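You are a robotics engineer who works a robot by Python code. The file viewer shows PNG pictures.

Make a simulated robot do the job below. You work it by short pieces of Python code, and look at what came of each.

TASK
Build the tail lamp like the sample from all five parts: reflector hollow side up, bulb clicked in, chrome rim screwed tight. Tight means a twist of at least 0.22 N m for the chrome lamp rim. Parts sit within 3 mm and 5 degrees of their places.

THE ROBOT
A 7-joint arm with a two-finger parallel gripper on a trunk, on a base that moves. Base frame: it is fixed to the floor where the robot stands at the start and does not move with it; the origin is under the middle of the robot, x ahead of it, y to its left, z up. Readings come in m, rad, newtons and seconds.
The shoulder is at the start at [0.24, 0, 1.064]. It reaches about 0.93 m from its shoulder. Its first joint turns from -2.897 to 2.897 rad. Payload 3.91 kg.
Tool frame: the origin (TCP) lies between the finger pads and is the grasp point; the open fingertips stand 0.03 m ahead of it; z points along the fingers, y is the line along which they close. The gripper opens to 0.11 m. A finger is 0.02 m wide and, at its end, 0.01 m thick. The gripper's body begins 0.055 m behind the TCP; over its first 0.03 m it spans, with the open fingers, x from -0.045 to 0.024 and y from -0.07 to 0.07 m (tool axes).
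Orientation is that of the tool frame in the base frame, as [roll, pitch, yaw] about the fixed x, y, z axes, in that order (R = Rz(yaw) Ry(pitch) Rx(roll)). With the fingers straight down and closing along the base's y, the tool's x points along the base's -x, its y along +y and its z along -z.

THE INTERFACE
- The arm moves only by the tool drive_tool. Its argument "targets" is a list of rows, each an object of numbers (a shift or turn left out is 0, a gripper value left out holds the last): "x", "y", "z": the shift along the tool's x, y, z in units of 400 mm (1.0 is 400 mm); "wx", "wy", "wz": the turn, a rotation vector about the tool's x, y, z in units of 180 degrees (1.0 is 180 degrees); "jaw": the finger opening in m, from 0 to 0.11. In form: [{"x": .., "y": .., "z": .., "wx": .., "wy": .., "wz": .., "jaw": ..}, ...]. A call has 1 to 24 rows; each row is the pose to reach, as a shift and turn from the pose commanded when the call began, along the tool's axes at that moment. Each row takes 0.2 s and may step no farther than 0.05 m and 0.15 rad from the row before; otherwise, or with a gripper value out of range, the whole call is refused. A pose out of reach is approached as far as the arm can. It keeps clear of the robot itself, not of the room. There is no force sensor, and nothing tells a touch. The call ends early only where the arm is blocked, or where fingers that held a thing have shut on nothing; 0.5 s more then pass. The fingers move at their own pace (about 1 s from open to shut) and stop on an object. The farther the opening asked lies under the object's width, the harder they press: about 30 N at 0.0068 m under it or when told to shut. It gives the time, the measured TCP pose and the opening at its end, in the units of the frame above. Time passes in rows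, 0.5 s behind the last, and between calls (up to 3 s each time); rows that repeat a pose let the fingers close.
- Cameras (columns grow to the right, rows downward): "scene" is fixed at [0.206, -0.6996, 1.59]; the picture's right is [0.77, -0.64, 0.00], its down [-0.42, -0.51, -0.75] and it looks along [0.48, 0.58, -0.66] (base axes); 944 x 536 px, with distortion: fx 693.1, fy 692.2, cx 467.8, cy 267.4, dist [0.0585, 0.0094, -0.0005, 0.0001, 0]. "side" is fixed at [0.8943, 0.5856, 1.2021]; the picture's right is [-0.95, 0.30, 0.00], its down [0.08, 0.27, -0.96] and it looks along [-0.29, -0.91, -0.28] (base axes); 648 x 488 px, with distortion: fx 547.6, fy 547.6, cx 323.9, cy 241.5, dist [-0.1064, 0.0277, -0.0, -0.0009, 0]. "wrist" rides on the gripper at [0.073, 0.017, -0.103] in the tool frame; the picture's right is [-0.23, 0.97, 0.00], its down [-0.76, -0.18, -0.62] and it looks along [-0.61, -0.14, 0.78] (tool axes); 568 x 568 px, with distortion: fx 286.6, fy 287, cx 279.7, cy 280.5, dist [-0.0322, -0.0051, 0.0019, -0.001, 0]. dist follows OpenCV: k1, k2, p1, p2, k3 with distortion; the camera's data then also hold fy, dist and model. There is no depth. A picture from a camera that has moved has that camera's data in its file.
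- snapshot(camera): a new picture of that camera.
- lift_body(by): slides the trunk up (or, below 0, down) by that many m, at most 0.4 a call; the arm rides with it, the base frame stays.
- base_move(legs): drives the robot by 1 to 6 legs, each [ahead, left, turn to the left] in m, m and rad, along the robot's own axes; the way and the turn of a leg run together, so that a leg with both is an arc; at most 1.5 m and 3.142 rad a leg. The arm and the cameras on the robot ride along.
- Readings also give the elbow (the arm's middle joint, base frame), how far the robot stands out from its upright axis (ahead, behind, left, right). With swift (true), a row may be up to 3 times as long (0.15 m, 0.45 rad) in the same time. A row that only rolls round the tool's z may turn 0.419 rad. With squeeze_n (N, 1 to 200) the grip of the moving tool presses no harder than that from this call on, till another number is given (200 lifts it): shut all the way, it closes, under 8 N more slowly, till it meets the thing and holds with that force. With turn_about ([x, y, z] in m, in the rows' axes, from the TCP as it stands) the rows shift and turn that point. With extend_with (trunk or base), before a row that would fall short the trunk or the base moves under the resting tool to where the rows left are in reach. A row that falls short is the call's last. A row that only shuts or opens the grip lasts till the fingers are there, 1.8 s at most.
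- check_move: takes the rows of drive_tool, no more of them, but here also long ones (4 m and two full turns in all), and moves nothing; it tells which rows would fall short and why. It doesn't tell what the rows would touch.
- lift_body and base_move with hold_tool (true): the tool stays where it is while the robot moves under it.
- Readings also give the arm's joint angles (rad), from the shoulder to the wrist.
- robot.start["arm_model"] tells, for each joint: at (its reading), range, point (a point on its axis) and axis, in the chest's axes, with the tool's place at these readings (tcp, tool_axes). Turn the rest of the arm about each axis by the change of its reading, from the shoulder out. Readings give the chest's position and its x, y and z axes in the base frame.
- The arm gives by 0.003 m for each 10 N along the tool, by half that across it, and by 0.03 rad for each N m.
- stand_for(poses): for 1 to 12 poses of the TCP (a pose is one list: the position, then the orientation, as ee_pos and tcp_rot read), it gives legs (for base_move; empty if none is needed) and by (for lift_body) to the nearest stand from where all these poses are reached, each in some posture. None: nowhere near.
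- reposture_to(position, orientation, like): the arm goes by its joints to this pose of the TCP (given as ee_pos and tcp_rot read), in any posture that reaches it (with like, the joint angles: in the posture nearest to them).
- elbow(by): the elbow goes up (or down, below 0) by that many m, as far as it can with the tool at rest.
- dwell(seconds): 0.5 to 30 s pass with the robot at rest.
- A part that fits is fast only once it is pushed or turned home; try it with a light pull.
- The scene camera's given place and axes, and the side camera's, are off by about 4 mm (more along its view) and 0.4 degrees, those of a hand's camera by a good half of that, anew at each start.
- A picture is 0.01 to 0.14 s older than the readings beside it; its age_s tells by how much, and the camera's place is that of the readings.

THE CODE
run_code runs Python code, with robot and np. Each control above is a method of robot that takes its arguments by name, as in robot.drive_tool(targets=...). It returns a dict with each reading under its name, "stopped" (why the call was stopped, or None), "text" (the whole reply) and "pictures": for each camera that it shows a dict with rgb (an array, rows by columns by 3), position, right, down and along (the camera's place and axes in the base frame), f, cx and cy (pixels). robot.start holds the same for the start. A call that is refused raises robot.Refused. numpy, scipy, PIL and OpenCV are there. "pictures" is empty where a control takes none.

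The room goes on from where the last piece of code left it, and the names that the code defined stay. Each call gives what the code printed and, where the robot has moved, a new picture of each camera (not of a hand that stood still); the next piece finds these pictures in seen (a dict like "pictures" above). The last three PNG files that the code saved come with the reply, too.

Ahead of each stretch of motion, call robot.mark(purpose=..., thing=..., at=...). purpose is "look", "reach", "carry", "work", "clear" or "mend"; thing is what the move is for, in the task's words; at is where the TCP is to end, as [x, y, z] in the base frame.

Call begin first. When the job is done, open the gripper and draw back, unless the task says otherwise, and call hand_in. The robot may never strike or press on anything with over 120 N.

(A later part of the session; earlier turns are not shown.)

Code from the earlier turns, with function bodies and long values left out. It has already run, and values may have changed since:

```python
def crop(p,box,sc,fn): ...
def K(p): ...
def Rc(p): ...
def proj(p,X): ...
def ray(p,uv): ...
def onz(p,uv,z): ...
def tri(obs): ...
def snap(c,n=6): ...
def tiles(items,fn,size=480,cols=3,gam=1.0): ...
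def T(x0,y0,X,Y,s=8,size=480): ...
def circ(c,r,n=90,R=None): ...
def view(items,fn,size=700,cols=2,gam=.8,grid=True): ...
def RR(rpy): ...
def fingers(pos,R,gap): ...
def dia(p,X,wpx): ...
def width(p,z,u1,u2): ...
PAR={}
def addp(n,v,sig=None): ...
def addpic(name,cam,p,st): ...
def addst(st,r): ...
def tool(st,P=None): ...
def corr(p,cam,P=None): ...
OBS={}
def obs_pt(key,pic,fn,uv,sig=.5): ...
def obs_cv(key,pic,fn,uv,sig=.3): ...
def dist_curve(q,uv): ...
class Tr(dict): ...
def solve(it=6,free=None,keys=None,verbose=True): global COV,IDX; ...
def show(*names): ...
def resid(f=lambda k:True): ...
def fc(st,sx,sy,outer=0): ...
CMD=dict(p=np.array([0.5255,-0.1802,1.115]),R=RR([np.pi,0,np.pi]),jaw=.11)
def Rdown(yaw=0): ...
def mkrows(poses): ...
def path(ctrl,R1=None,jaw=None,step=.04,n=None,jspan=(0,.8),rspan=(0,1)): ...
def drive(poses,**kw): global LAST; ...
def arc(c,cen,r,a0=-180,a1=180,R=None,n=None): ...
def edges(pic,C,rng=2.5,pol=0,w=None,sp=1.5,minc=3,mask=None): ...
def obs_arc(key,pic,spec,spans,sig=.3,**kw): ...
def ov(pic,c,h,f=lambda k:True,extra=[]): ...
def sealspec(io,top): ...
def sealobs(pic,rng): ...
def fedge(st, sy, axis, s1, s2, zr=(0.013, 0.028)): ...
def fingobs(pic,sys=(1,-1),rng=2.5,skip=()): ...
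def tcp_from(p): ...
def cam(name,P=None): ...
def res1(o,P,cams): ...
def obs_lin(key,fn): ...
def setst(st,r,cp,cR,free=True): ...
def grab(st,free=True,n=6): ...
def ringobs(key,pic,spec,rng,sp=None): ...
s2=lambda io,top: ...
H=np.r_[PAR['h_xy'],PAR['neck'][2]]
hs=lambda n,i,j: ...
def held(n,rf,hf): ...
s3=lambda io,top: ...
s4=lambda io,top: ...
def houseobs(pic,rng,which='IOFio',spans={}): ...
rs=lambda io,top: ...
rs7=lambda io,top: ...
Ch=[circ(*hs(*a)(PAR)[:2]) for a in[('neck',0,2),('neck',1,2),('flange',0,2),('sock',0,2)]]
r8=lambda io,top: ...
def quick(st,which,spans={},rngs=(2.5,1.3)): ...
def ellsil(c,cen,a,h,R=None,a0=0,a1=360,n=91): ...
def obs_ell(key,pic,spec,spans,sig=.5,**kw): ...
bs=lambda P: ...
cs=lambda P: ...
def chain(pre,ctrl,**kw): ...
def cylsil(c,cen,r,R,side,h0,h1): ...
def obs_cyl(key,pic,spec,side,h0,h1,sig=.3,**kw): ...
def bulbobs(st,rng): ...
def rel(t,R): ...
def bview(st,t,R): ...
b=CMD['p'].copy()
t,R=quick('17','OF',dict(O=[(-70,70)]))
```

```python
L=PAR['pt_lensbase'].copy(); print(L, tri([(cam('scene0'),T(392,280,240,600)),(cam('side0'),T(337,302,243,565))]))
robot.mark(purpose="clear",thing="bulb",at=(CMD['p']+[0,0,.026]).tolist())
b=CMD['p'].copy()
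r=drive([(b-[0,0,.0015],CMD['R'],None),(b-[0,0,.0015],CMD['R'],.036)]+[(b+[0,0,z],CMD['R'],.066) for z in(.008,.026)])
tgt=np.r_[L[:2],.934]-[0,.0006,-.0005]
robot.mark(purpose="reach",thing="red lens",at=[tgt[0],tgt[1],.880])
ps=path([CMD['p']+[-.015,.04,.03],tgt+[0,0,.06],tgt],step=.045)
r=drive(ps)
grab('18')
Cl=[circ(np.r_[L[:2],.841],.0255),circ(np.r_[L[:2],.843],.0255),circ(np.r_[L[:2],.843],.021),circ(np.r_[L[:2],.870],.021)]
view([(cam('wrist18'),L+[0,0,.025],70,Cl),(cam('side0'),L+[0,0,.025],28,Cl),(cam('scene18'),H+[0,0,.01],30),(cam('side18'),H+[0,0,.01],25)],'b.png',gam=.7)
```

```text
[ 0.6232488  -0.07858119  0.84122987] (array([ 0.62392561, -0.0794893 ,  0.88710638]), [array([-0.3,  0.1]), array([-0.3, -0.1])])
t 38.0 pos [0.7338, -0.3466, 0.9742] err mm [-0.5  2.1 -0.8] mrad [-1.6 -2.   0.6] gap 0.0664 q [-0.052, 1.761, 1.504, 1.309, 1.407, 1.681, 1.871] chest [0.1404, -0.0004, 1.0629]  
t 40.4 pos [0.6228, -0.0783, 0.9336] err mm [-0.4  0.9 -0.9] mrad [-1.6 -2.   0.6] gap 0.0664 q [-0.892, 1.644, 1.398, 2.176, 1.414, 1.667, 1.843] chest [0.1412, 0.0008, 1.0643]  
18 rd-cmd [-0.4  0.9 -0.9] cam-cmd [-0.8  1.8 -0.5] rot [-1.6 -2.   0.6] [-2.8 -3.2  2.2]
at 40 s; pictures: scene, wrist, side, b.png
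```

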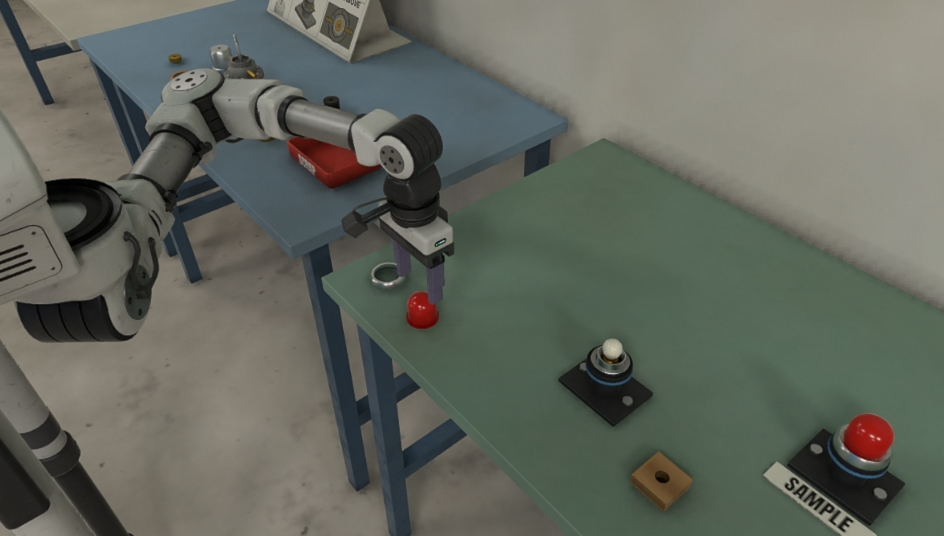

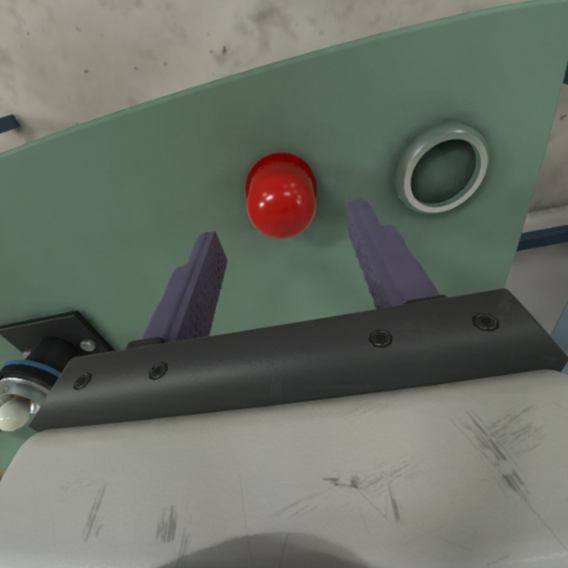

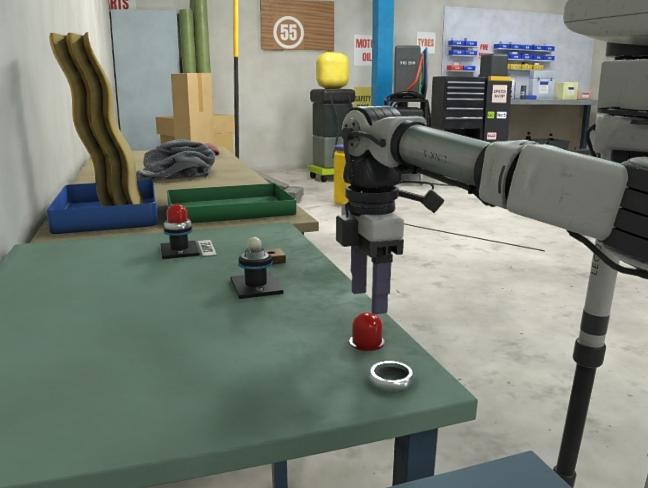

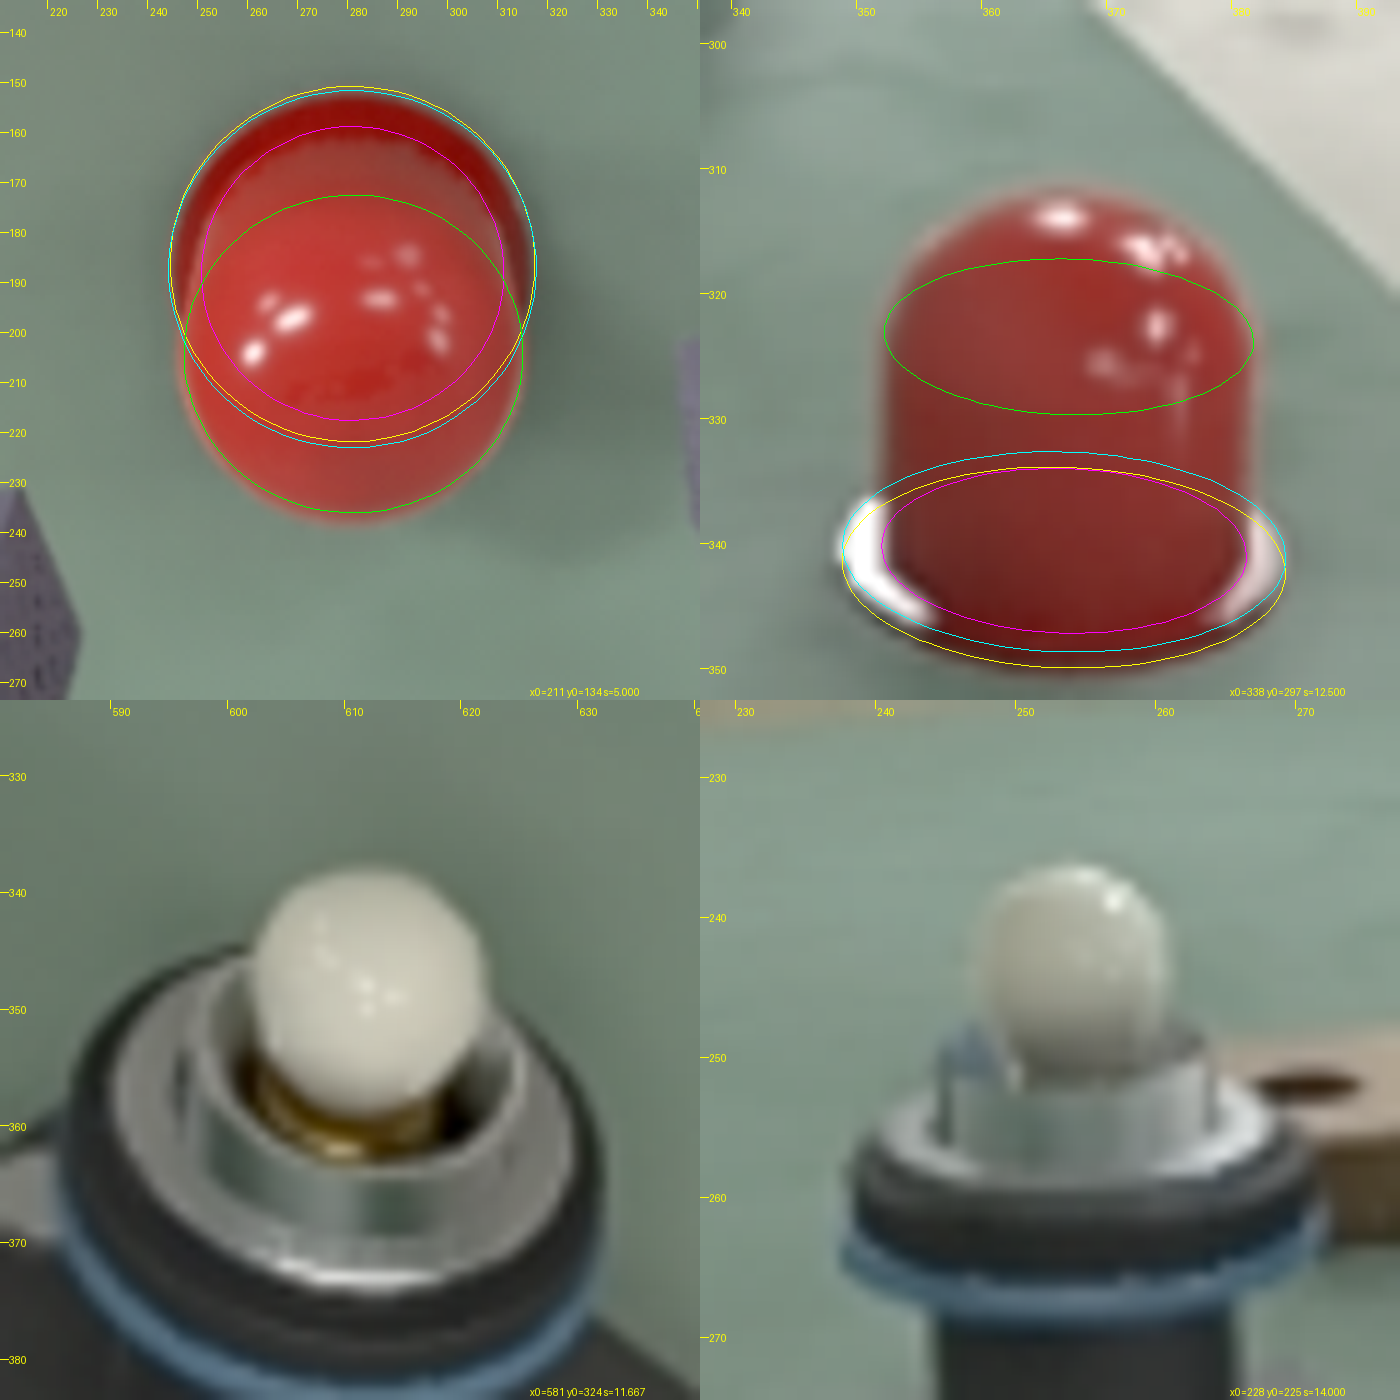

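```python
for k in [k for k in OBS if k.startswith('pt_lensbase')]: OBS.pop(k)
addp('l18',np.r_[L[:2],.8405,0,0],np.array([1,1,1,1e-4,1e-4])); addp('lens',[.0248,.0213,.029,.017])  # flange r, dome r, dome centre height, dome half height
def lspec(n):
    fb=held(n,lambda P:P['lens'][0],lambda P:0); cy=held(n,lambda P:P['lens'][1],lambda P:0)
    def dm(P):
        c,_,R=held(n,lambda P:0,lambda P:P['lens'][2])(P); return c,P['lens'][1],P['lens'][3],R
    return fb,cy,dm
fb,cy,dm=lspec('l18'); WG=[-.35,.65,0]
for rng in(3,1.5):
    for pic in['wrist18','scene0','side0']:
        obs_arc('lF',pic,fb,[(-60,60)] if pic!='side0' else [(-30,30)],w=WG,rng=rng)
        obs_ell('lD',pic,dm,[(100,260)],w=WG,rng=rng)
        if pic[0]=='s':
            for s in(1,-1): obs_cyl('lS',pic,cy,s,.016,.027,w=WG,rng=1.5)
    fingobs('side18',rng=1.5); fingobs('wrist18')
    solve(2)
show('l18','lens','st_18','tz','h_xy','neck','pt_rimtop'); resid(lambda k:k[0]=='l')
RT=PAR['pt_rimtop']
Cr=[circ(RT,.022),circ(RT,.0265),circ(np.r_[RT[:2],.8405],.029)]
view([ov('wrist18',L+[0,0,.025],60),ov('side0',L+[0,0,.025],28),(cam('wrist18'),RT,60,Cr),(cam('side0'),RT,28,Cr)],'b.png',gam=.7)
```

```text
l18 [623.6  -78.78 840.11   0.     0.  ] +- [0.25 0.26 0.58 0.1  0.1 ]
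lens [24.68 20.83 27.38 17.91] +- [0.18 0.09 0.88 1.24]
st_18 [ 0.19  0.   -0.08 -0.65  1.36 -0.89] +- [0.78 0.79 0.79 0.24 0.27 0.26]
tz [840.91] +- [0.56]
h_xy [ 733.52 -348.51] +- [0.19 0.15]
neck [ 25.12  18.58 901.01] +- [0.05 0.04 0.56]
pt_rimtop [632.54  27.4  852.34] +- [0.43 0.47 0.67]
  lF@wrist18 51 mean -0.03 rms 0.11
  lD@wrist18 60 mean -0.12 rms 0.25
  lF@scene0 21 mean 0.11 rms 0.13
  lD@scene0 25 mean 0.28 rms 0.30
  lS1@scene0 5 mean 0.01 rms 0.04
  lS-1@scene0 5 mean 0.04 rms 0.09
  lF@side0 11 mean -0.05 rms 0.09
  lD@side0 25 mean 0.02 rms 0.23
  lS1@side0 7 mean -0.03 rms 0.05
  lS-1@side0 7 mean -0.01 rms 0.01
at 40 s; pictures: b.png
```

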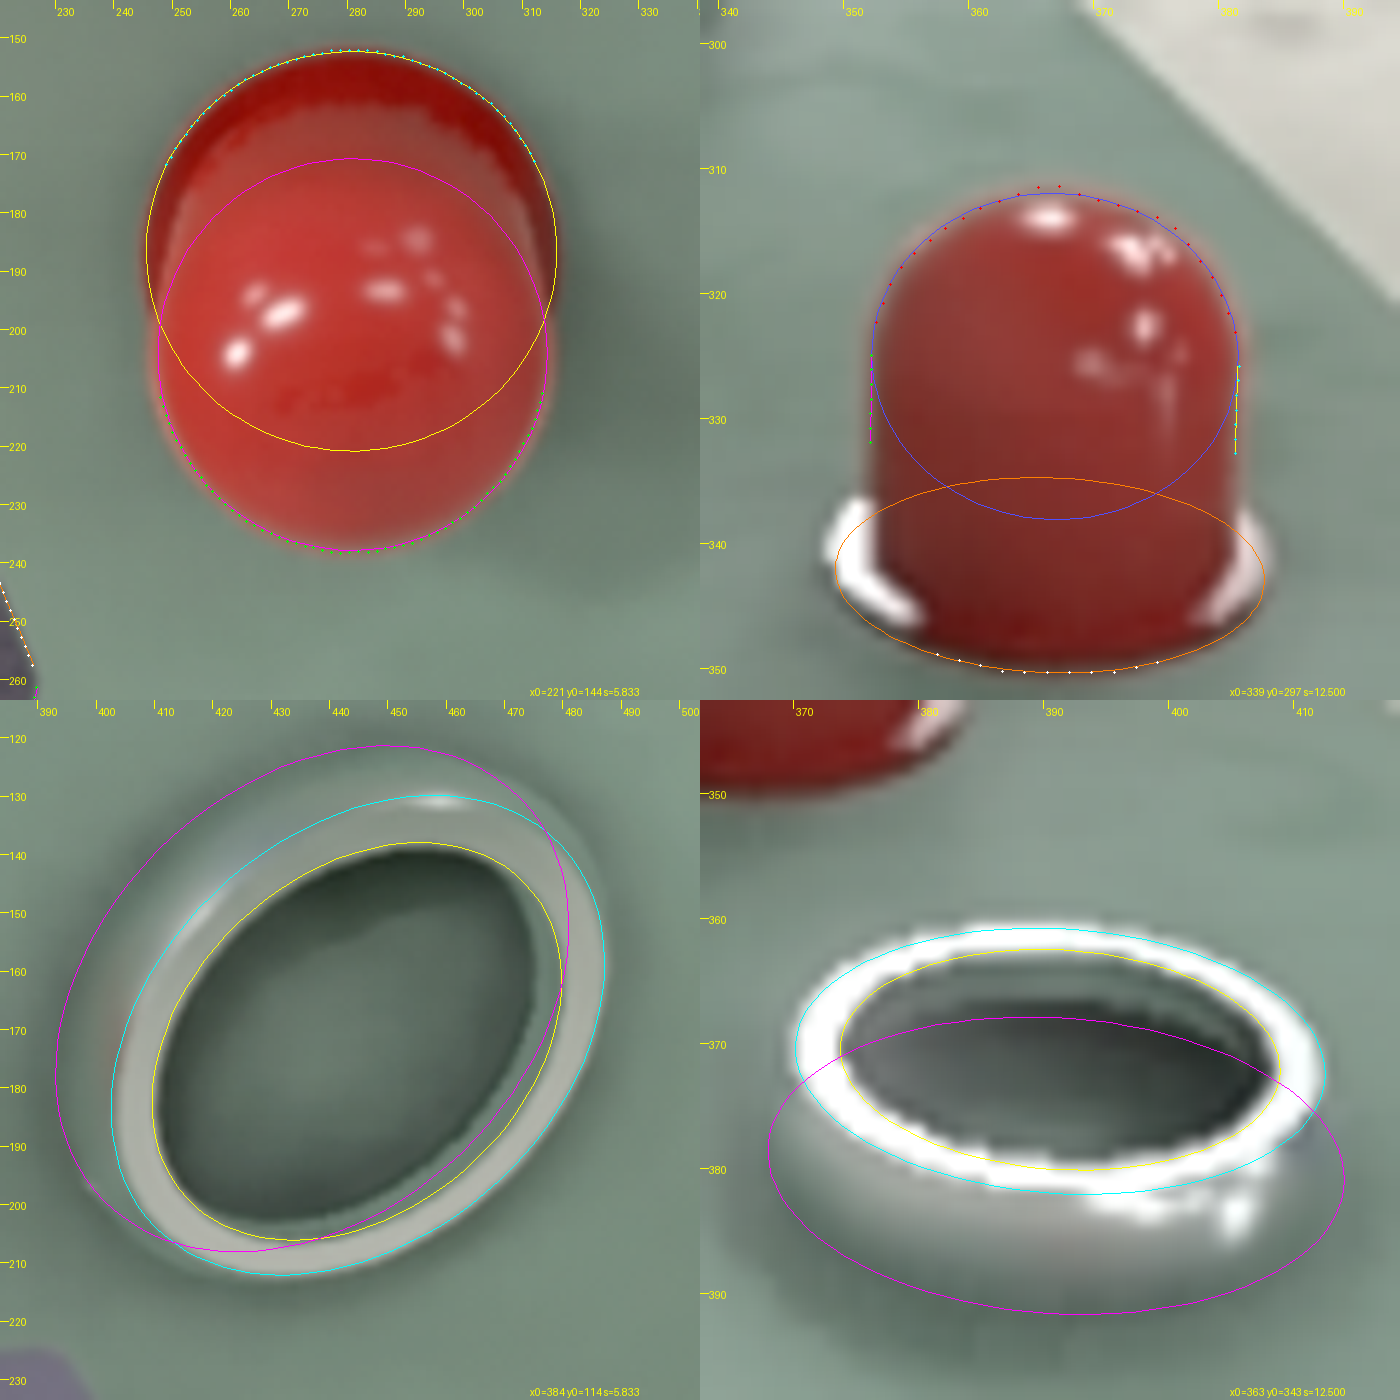

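```python
t,R=tool('18'); g=np.r_[PAR['l18'][:2],.880]
ps=path([g-[-.0004,.0009,-.0006]],n=5); ps.append((ps[-1][0],ps[-1][1],0.))
r=drive(ps,squeeze_n=15)
grab('19')
if .038<r['finger_gap']<.044 and not r['stopped']:
    tgt=np.r_[PAR['h_xy'],.980]-[0,.0007,-.0006]
    robot.mark(purpose="carry",thing="red lens",at=[tgt[0],tgt[1],.941])
    ps=path([CMD['p']+[0,0,.13],tgt+[0,0,.06],tgt],step=.042)
    print(np.round([p[0] for p in ps],3))
    r=drive(ps); grab('20')
    t,R=tool('20'); b=t-[0,0,.04]
    view([(cam('wrist20'),(285,205),80,[circ(b,.0247)]+Ch),(cam('side20'),b,35,[circ(b,.0247)]),(cam('scene20'),b,40,[circ(b,.0247)])],'b.png',gam=.7)
```

```text
t 43.2 pos [0.6233, -0.0792, 0.879] err mm [-0.7  0.5 -1.6] mrad [-1.6 -2.   0.6] gap 0.0424 q [-0.894, 1.585, 1.518, 2.194, 1.532, 1.602, 1.841] chest [0.1412, 0.0008, 1.0643]  
19 rd-cmd [-0.7  0.5 -1.6] cam-cmd [-0.6 -0.   0.7] rot [-1.6 -2.   0.6] [-2.1 -2.1  1.8]
[[ 0.624 -0.08   0.887]
 [ 0.626 -0.084  0.907]
 [ 0.632 -0.099  0.936]
 [ 0.643 -0.127  0.963]
 [ 0.656 -0.159  0.983]
 [ 0.671 -0.194  0.996]
 [ 0.685 -0.231  1.005]
 [ 0.7   -0.268  1.01 ]
 [ 0.716 -0.305  1.009]
 [ 0.728 -0.335  1.   ]
 [ 0.733 -0.348  0.987]
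 [ 0.734 -0.349  0.981]]
t 46.0 pos [0.7326, -0.3507, 0.9788] err mm [-0.9 -1.5 -1.8] mrad [-1.6 -0.   0.6] gap 0.0424 q [-0.047, 1.759, 1.496, 1.3, 1.408, 1.691, 1.869] chest [0.1412, 0.0008, 1.0643]  
20 rd-cmd [-0.9 -1.5 -1.8] cam-cmd [-0.1  0.4 -1.2] rot [-1.6 -0.   0.6] [-0.7 -0.6  3. ]
at 46 s; pictures: scene, wrist, side, b.png
```

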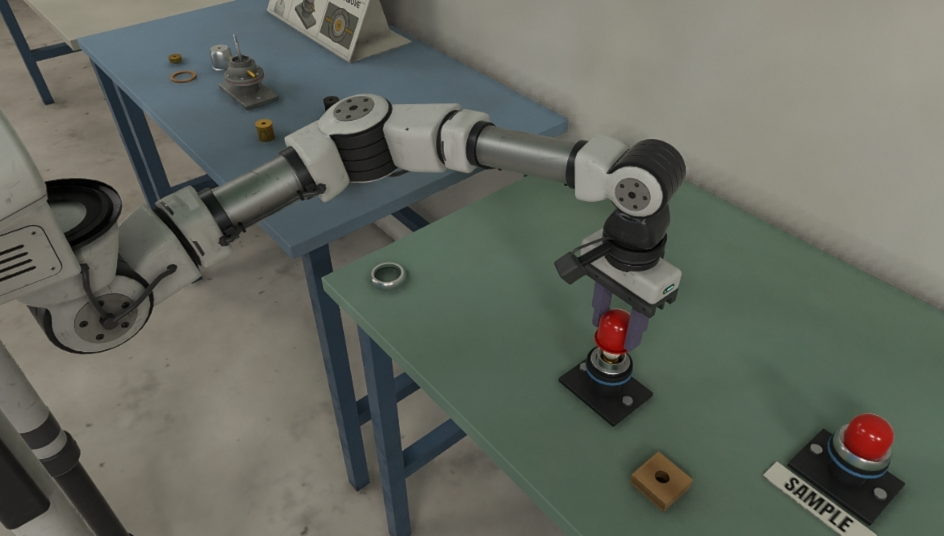

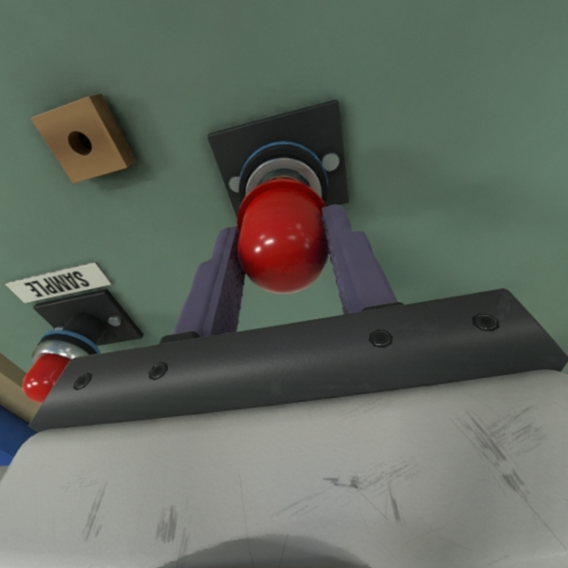

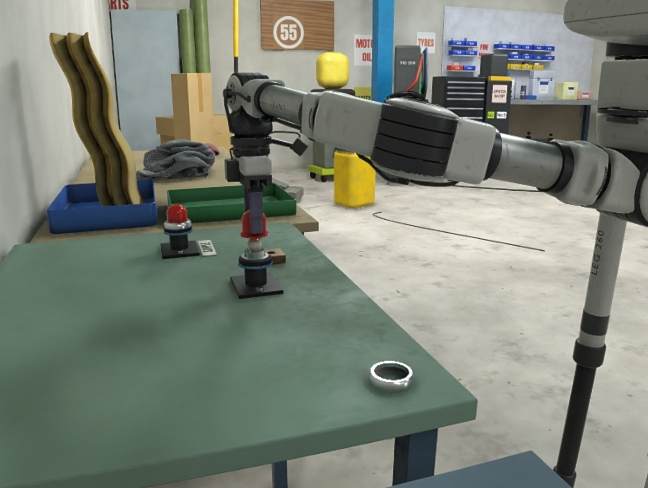

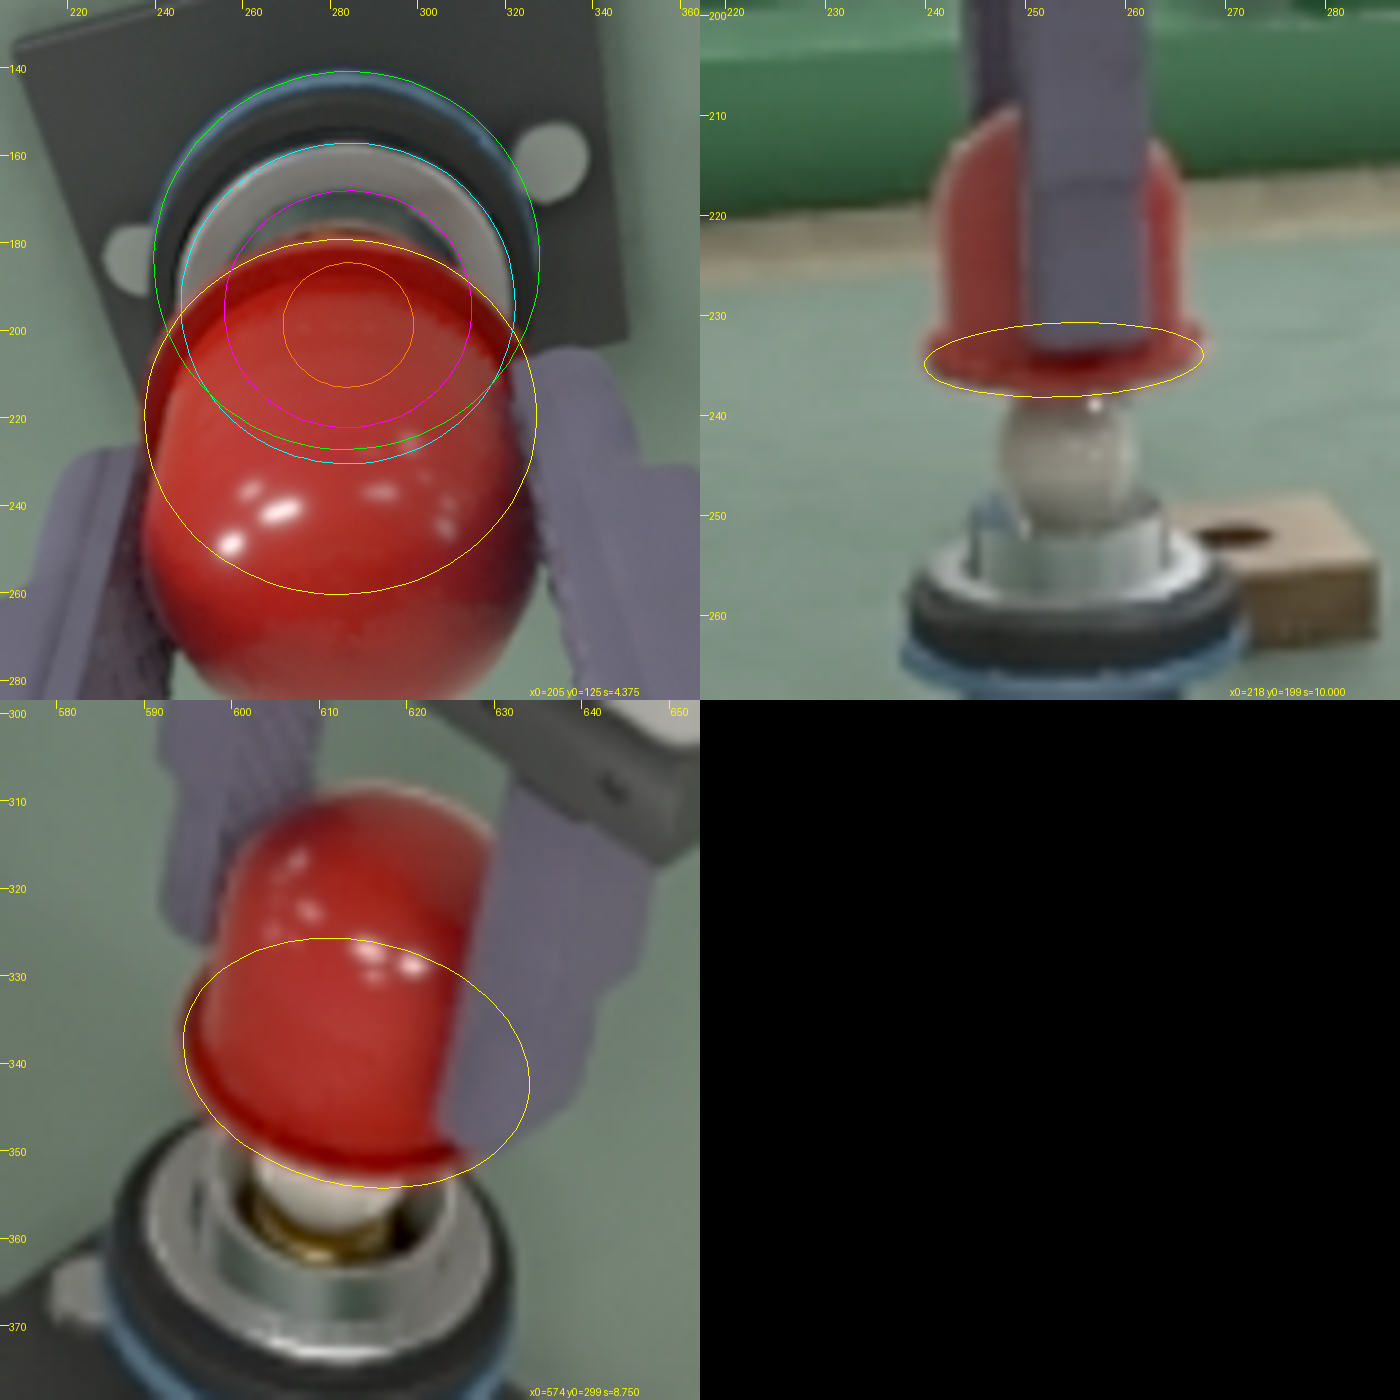

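```python
def lensfit(st,b0,side=True):
    n='l'+st; addp(n,np.r_[b0,0,0],np.array([1,1,1,.01,.02])); fb,cy,dm=lspec(n)
    for rng in(2.5,1.5):
        obs_arc('lF','wrist'+st,fb,[(-50,50)],w=WG,rng=rng)
        obs_ell('lD','wrist'+st,dm,[(130,240)],w=WG,rng=rng)
        obs_arc('lF','scene'+st,fb,[(-85,10)],w=WG,rng=2)
        obs_ell('lD','scene'+st,dm,[(150,200)],w=WG,rng=2)
        obs_arc('lF','side'+st,fb,[(-80,80)],w=WG,rng=1.5)
        if side:
            for s in(1,-1): obs_cyl('lS','side'+st,cy,s,.009,.025,w=WG,rng=1.5)
        solve(2,free=[n,'st_'+st],keys=lambda k:k.endswith(st))
    show(n,'st_'+st); d=PAR[n][:3]-np.r_[PAR['h_xy'],PAR['neck'][2]]; print('lens rel neck',np.round(d*1e3,2)); return d
t,R=quick('20','OF',dict(O=[(-70,70)]))
d=lensfit('20',t-[0,0,.04]); t,R=tool('20'); inh=R.T@(PAR['l20'][:3]-t); print(inh*1e3)
assert np.linalg.norm(d[:2])<.003
# aim with the mean tracking error seen at this place
tgt=np.r_[PAR['h_xy'],.9125]-Rdown()@inh-[-.0001,.0003,-.0008]; print(tgt-CMD['p'])
r=drive(path([np.r_[tgt[:2],CMD['p'][2]-.008],tgt],n=5))
grab('21'); t,R=quick('21','OF',dict(O=[(-40,40)]))
d=lensfit('21',t+R@inh); t,R=tool('21'); print('by inh',(t+R@inh-np.r_[PAR['h_xy'],PAR['neck'][2]])*1e3)
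b=PAR['l21'][:3]
view([ov('wrist21',(285,220),80),ov('side21',b,35),ov('scene21',b,40)],'b.png',gam=.7)
```

```text
l20 [ 732.93 -349.34  939.67    0.28   -2.68] +- [0.13 0.15 0.16 6.65 7.83]
st_20 [ 0.14  0.06  0.   -0.37 -0.03 -1.58] +- [0.78 0.76 0.8  0.1  0.1  0.24]
lens rel neck [-0.6  -0.82 38.66]
[ 0.23628233 -0.05414311 39.34926869]
[ 0.00033628  0.00045414 -0.02795073]
t 47.5 pos [0.7321, -0.3481, 0.9523] err mm [-1.8  0.7 -0.3] mrad [ 0.6 -1.   0.6] gap 0.0424 q [-0.056, 1.724, 1.52, 1.326, 1.433, 1.655, 1.862] chest [0.1412, 0.0008, 1.0643]  
21 rd-cmd [-1.8  0.7 -0.3] cam-cmd [-0.8  0.9  0.4] rot [ 0.6 -1.   0.6] [ 0.1 -1.4  2. ]
l21 [ 733.07 -348.33  912.32    4.52   23.97] +- [0.13 0.19 0.16 7.36 8.4 ]
st_21 [ 0.02  0.   -0.   -0.38  0.43 -0.5 ] +- [0.79 0.78 0.8  0.09 0.1  0.24]
lens rel neck [-0.46  0.18 11.31]
by inh [-0.2347794   0.13984361 11.78603058]
at 47 s; pictures: scene, wrist, side, b.png
```

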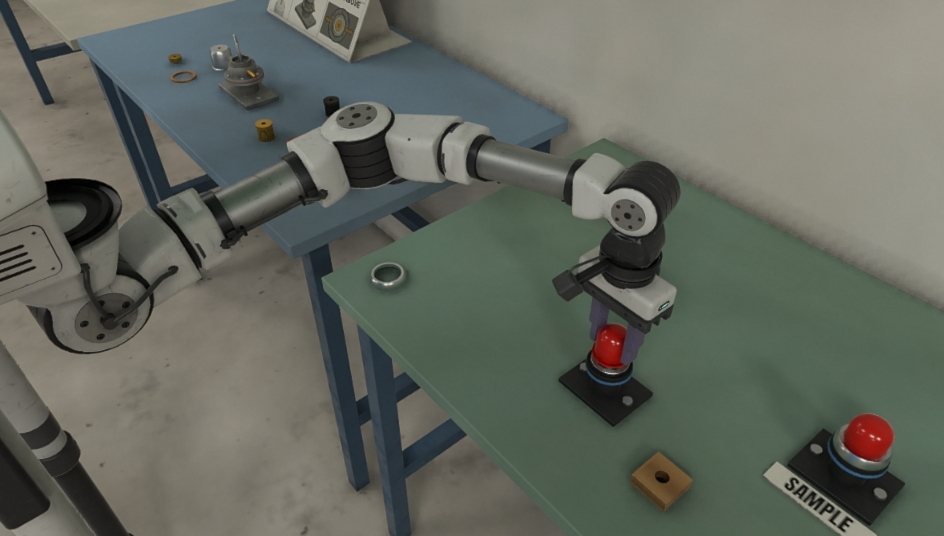

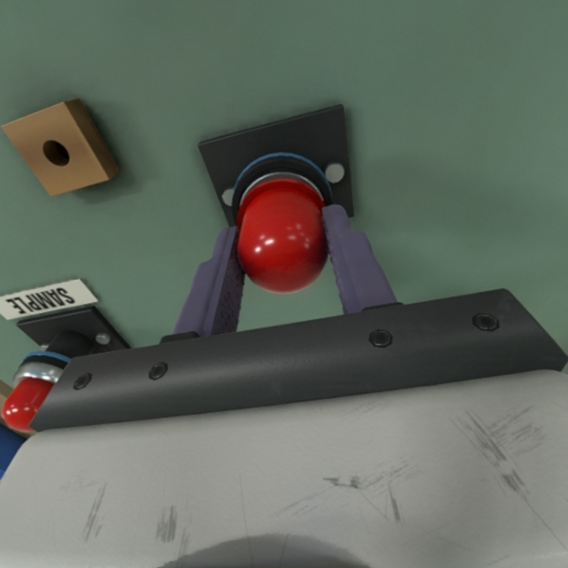

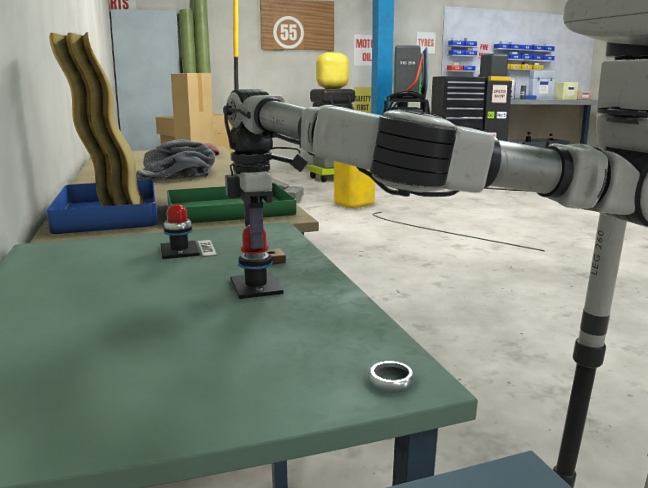

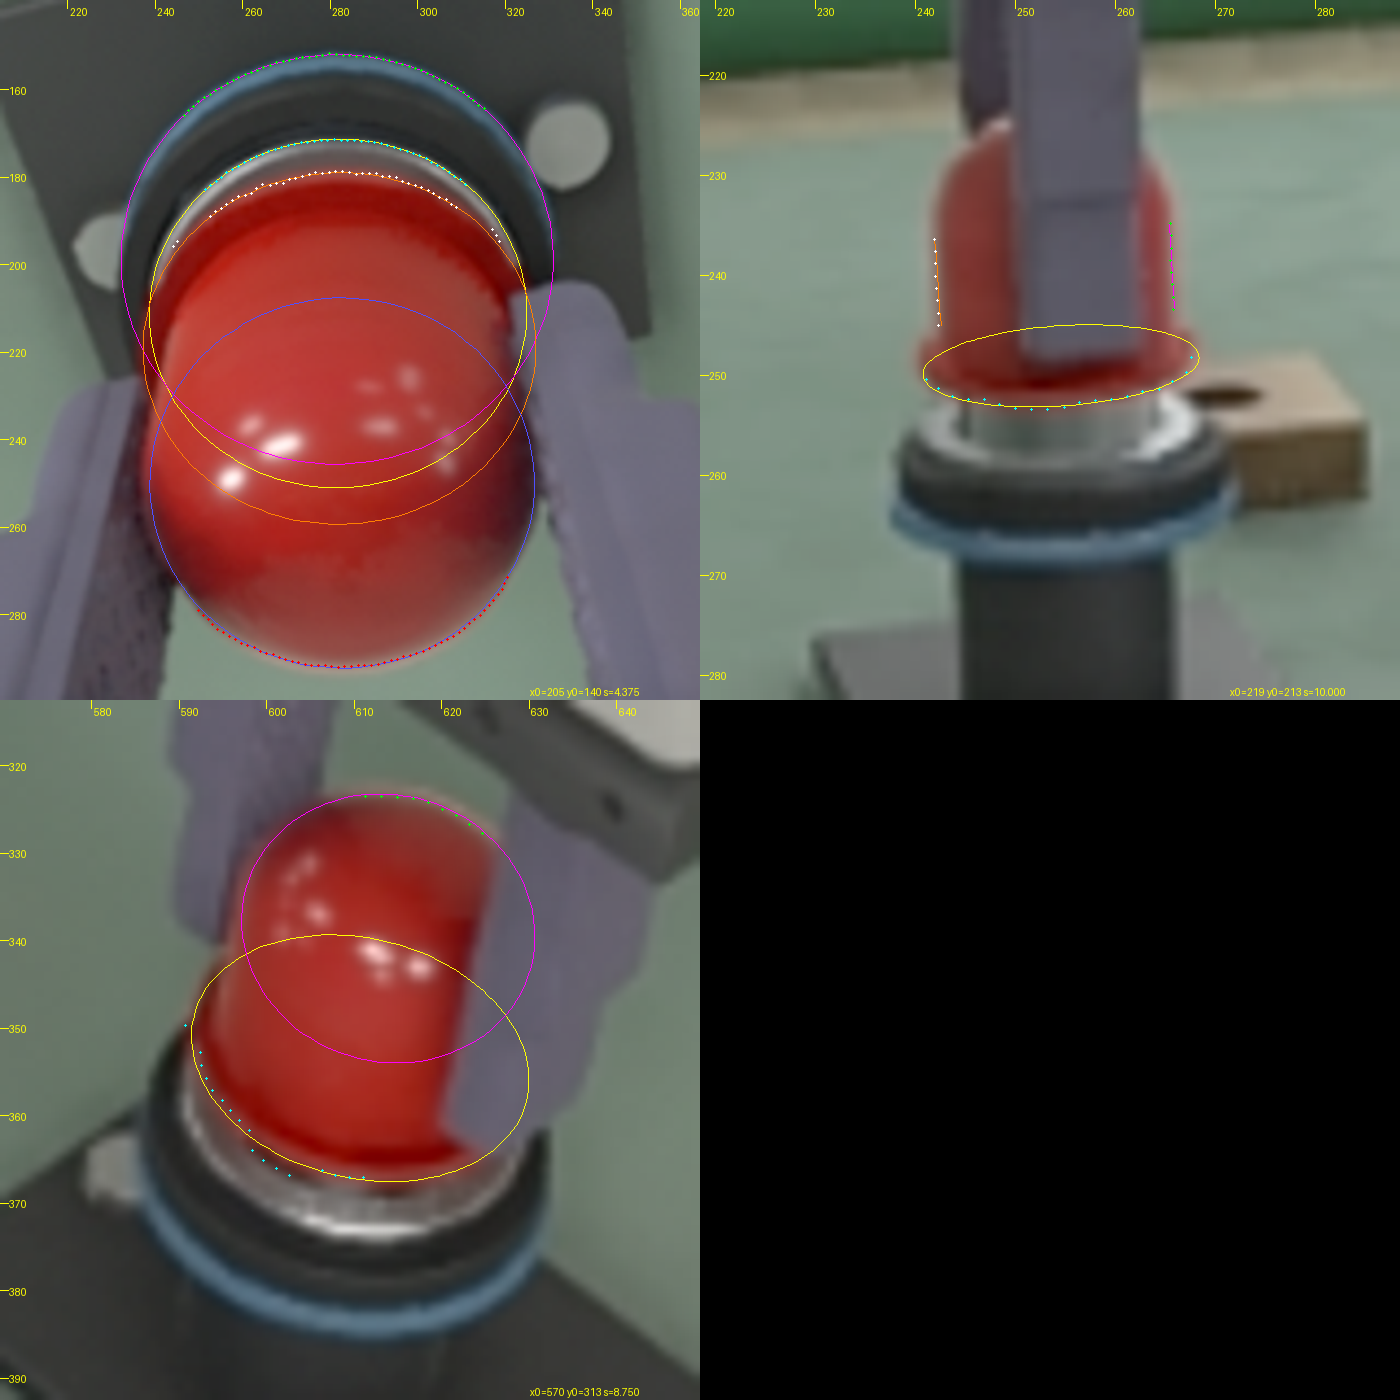

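```python
b=CMD['p']+[.0002,-.0001,0]
r=drive([(b+[0,0,-z],CMD['R'],None) for z in(.0008,.002,.004,.007,.010,.0122)])
grab('22',free=False); t,R=quick('22','F',dict(F=[(-60,60)]))
print('by inh',(t+R@inh-np.r_[PAR['h_xy'],PAR['neck'][2]])*1e3); show('st_22')
b=np.r_[PAR['h_xy'],PAR['neck'][2]]
ex=lambda k:[circ(b,.0247),ellsil(cam(k),b+[0,0,PAR['lens'][2]],PAR['lens'][1],PAR['lens'][3])]
view([(cam(k),c_,h,ex(k)) for k,c_,h in[('wrist22',(285,225),80),('side22',b+[0,0,.01],30),('scene22',b+[0,0,.01],40)]],'b.png',gam=.7)
```

```text
t 49.2 pos [0.7327, -0.3483, 0.9402] err mm [-1.4  0.6 -0.2] mrad [ 0.6 -1.   0.6] gap 0.0424 q [-0.059, 1.71, 1.532, 1.335, 1.443, 1.641, 1.859] chest [0.1409, 0.0009, 1.0641]  
22 rd-cmd [-1.4  0.6 -0.2] cam-cmd [-1.6  0.7 -0.2] rot [ 0.6 -1.   0.6] [-0.1 -2.   1.3]
by inh [-0.82424873  0.17353946 -0.22197248]
st_22 [ 0.03 -0.05  0.   -1.19  0.56 -0.31] +- [0.8  0.8  0.8  0.12 0.11 0.4 ]
at 49 s; pictures: scene, wrist, side, b.png
```

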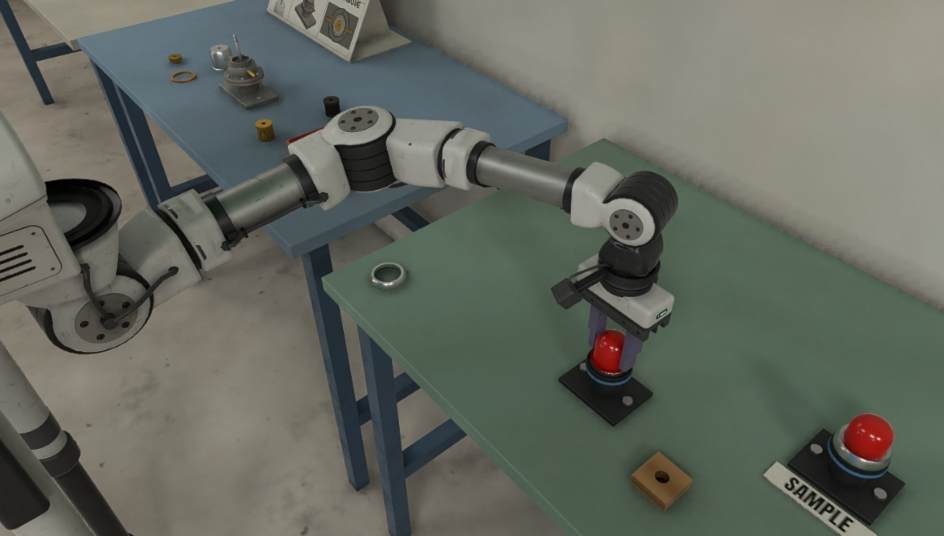

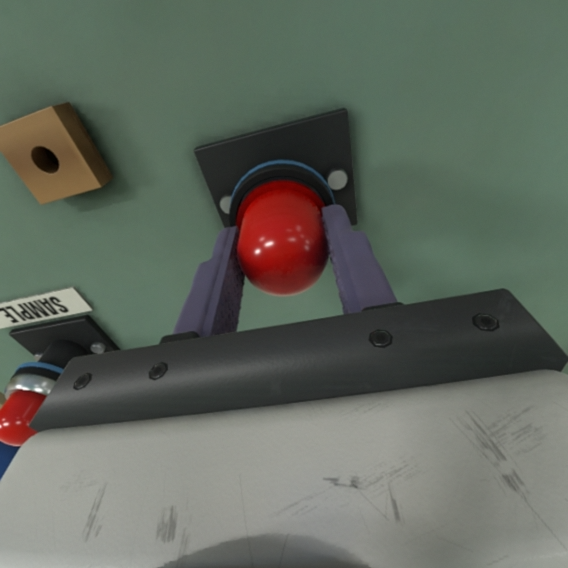

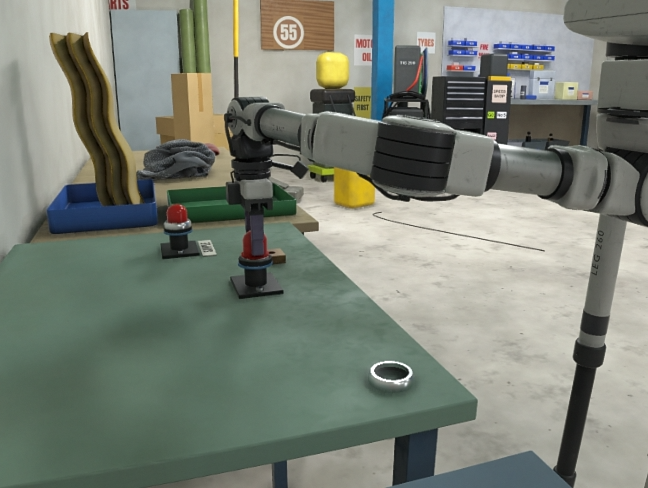

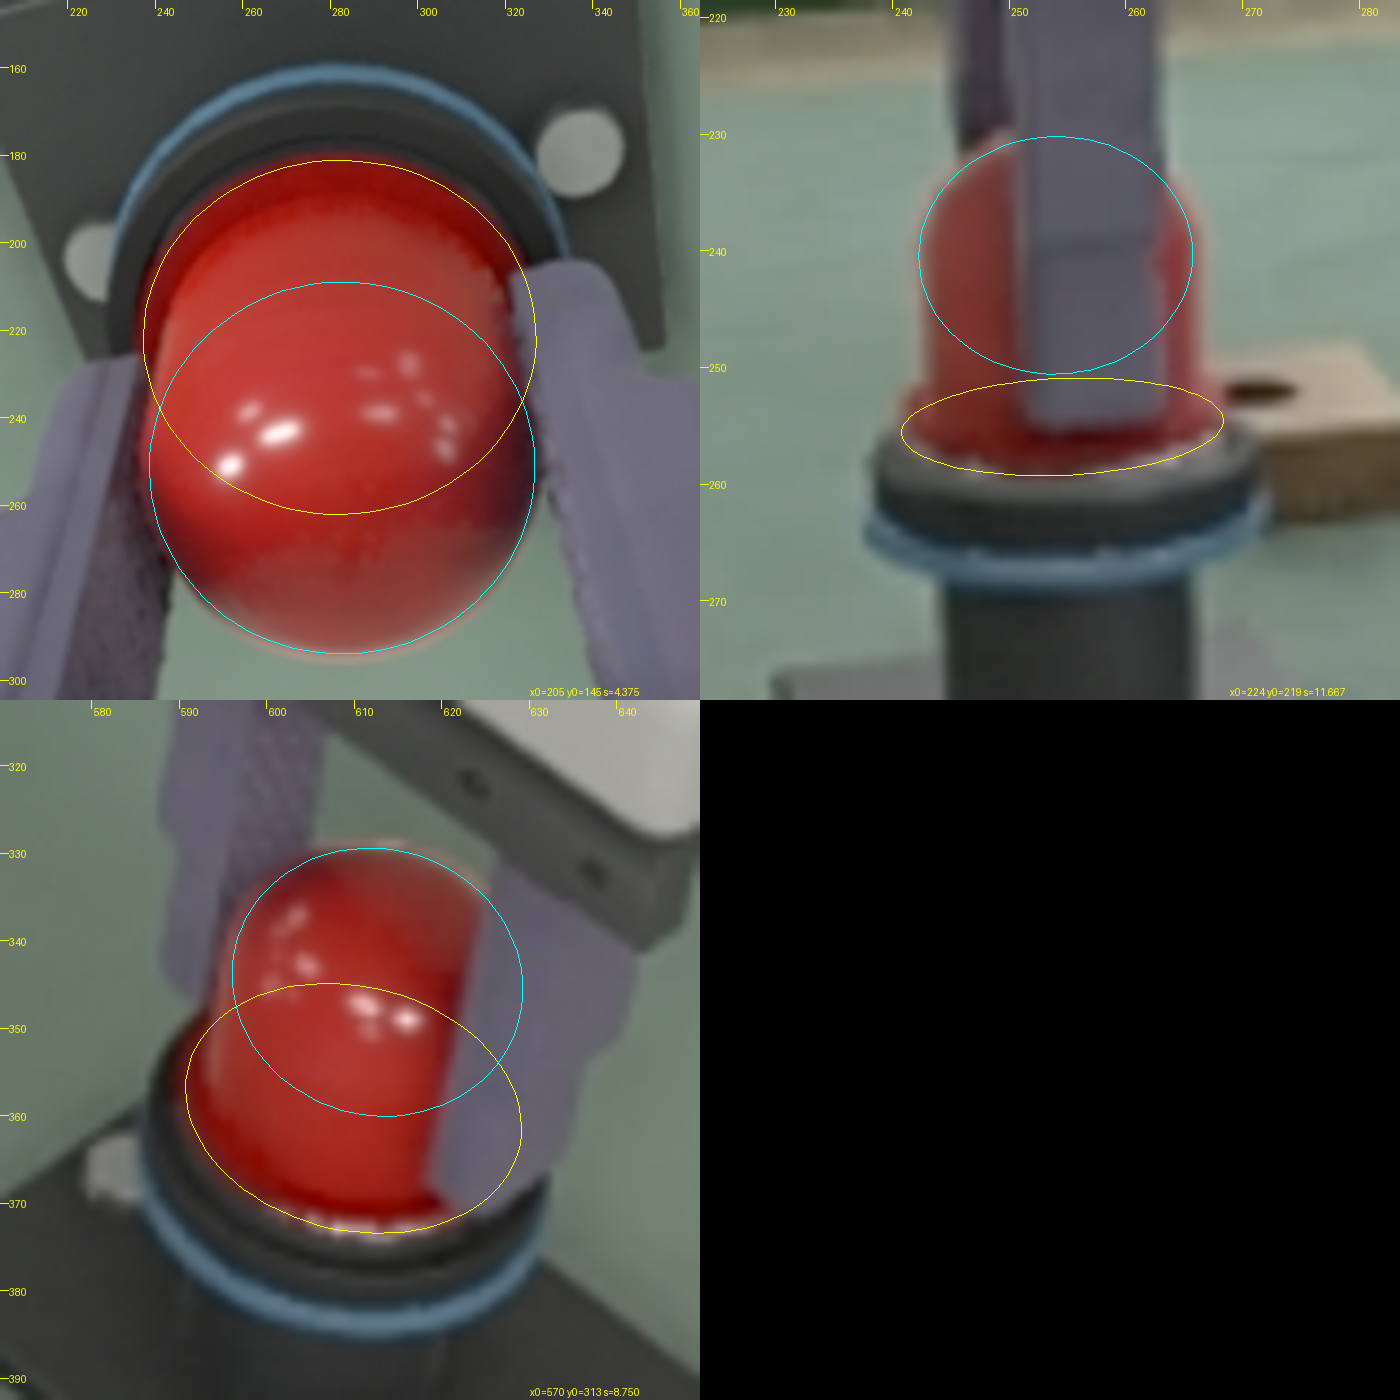

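```python
d=lensfit('22',b+[0,0,.0008]); resid(lambda k:k.endswith('22'))
t,R=tool('22'); print(R.T@(PAR['l22'][:3]-t)*1e3, inh*1e3)
view([(cam('wrist21'),(285,228),80),(cam('wrist22'),(285,228),80),(cam('side22'),b+[0,0,.005],20),ov('scene22',b+[0,0,.01],32)],'b.png',gam=.7)
view([(cam('wrist13'),(55,360),55),(cam('side0'),(178,225),25),(cam('scene0'),(863,447),45),(cam('wrist20'),(55,360),55)],'a.png',gam=.7)
```

```text
l22 [ 732.52 -348.44  901.97   -0.75   22.4 ] +- [0.13 0.16 0.17 6.98 8.37]
st_22 [ 0.06  0.02  0.   -1.13  0.55 -0.37] +- [0.79 0.79 0.8  0.11 0.11 0.26]
lens rel neck [-1.    0.07  0.96]
  rd22 3 mean 0.06 rms 0.25
  rw22 3 mean 0.42 rms 0.53
  flB@wrist22 74 mean 0.04 rms 0.15
  lF@wrist22 55 mean -0.06 rms 0.11
  lD@wrist22 54 mean -0.12 rms 0.44
  lF@scene22 19 mean 0.24 rms 0.37
  lD@scene22 9 mean 0.42 rms 0.43
  lF@side22 19 mean 0.03 rms 0.34
  lS1@side22 8 mean -0.02 rms 0.11
  lS-1@side22 8 mean -0.17 rms 0.21
[ 0.46378448 -0.14166401 38.11067795] [ 0.23628233 -0.05414311 39.34926869]
at 49 s; pictures: b.png, a.png
```

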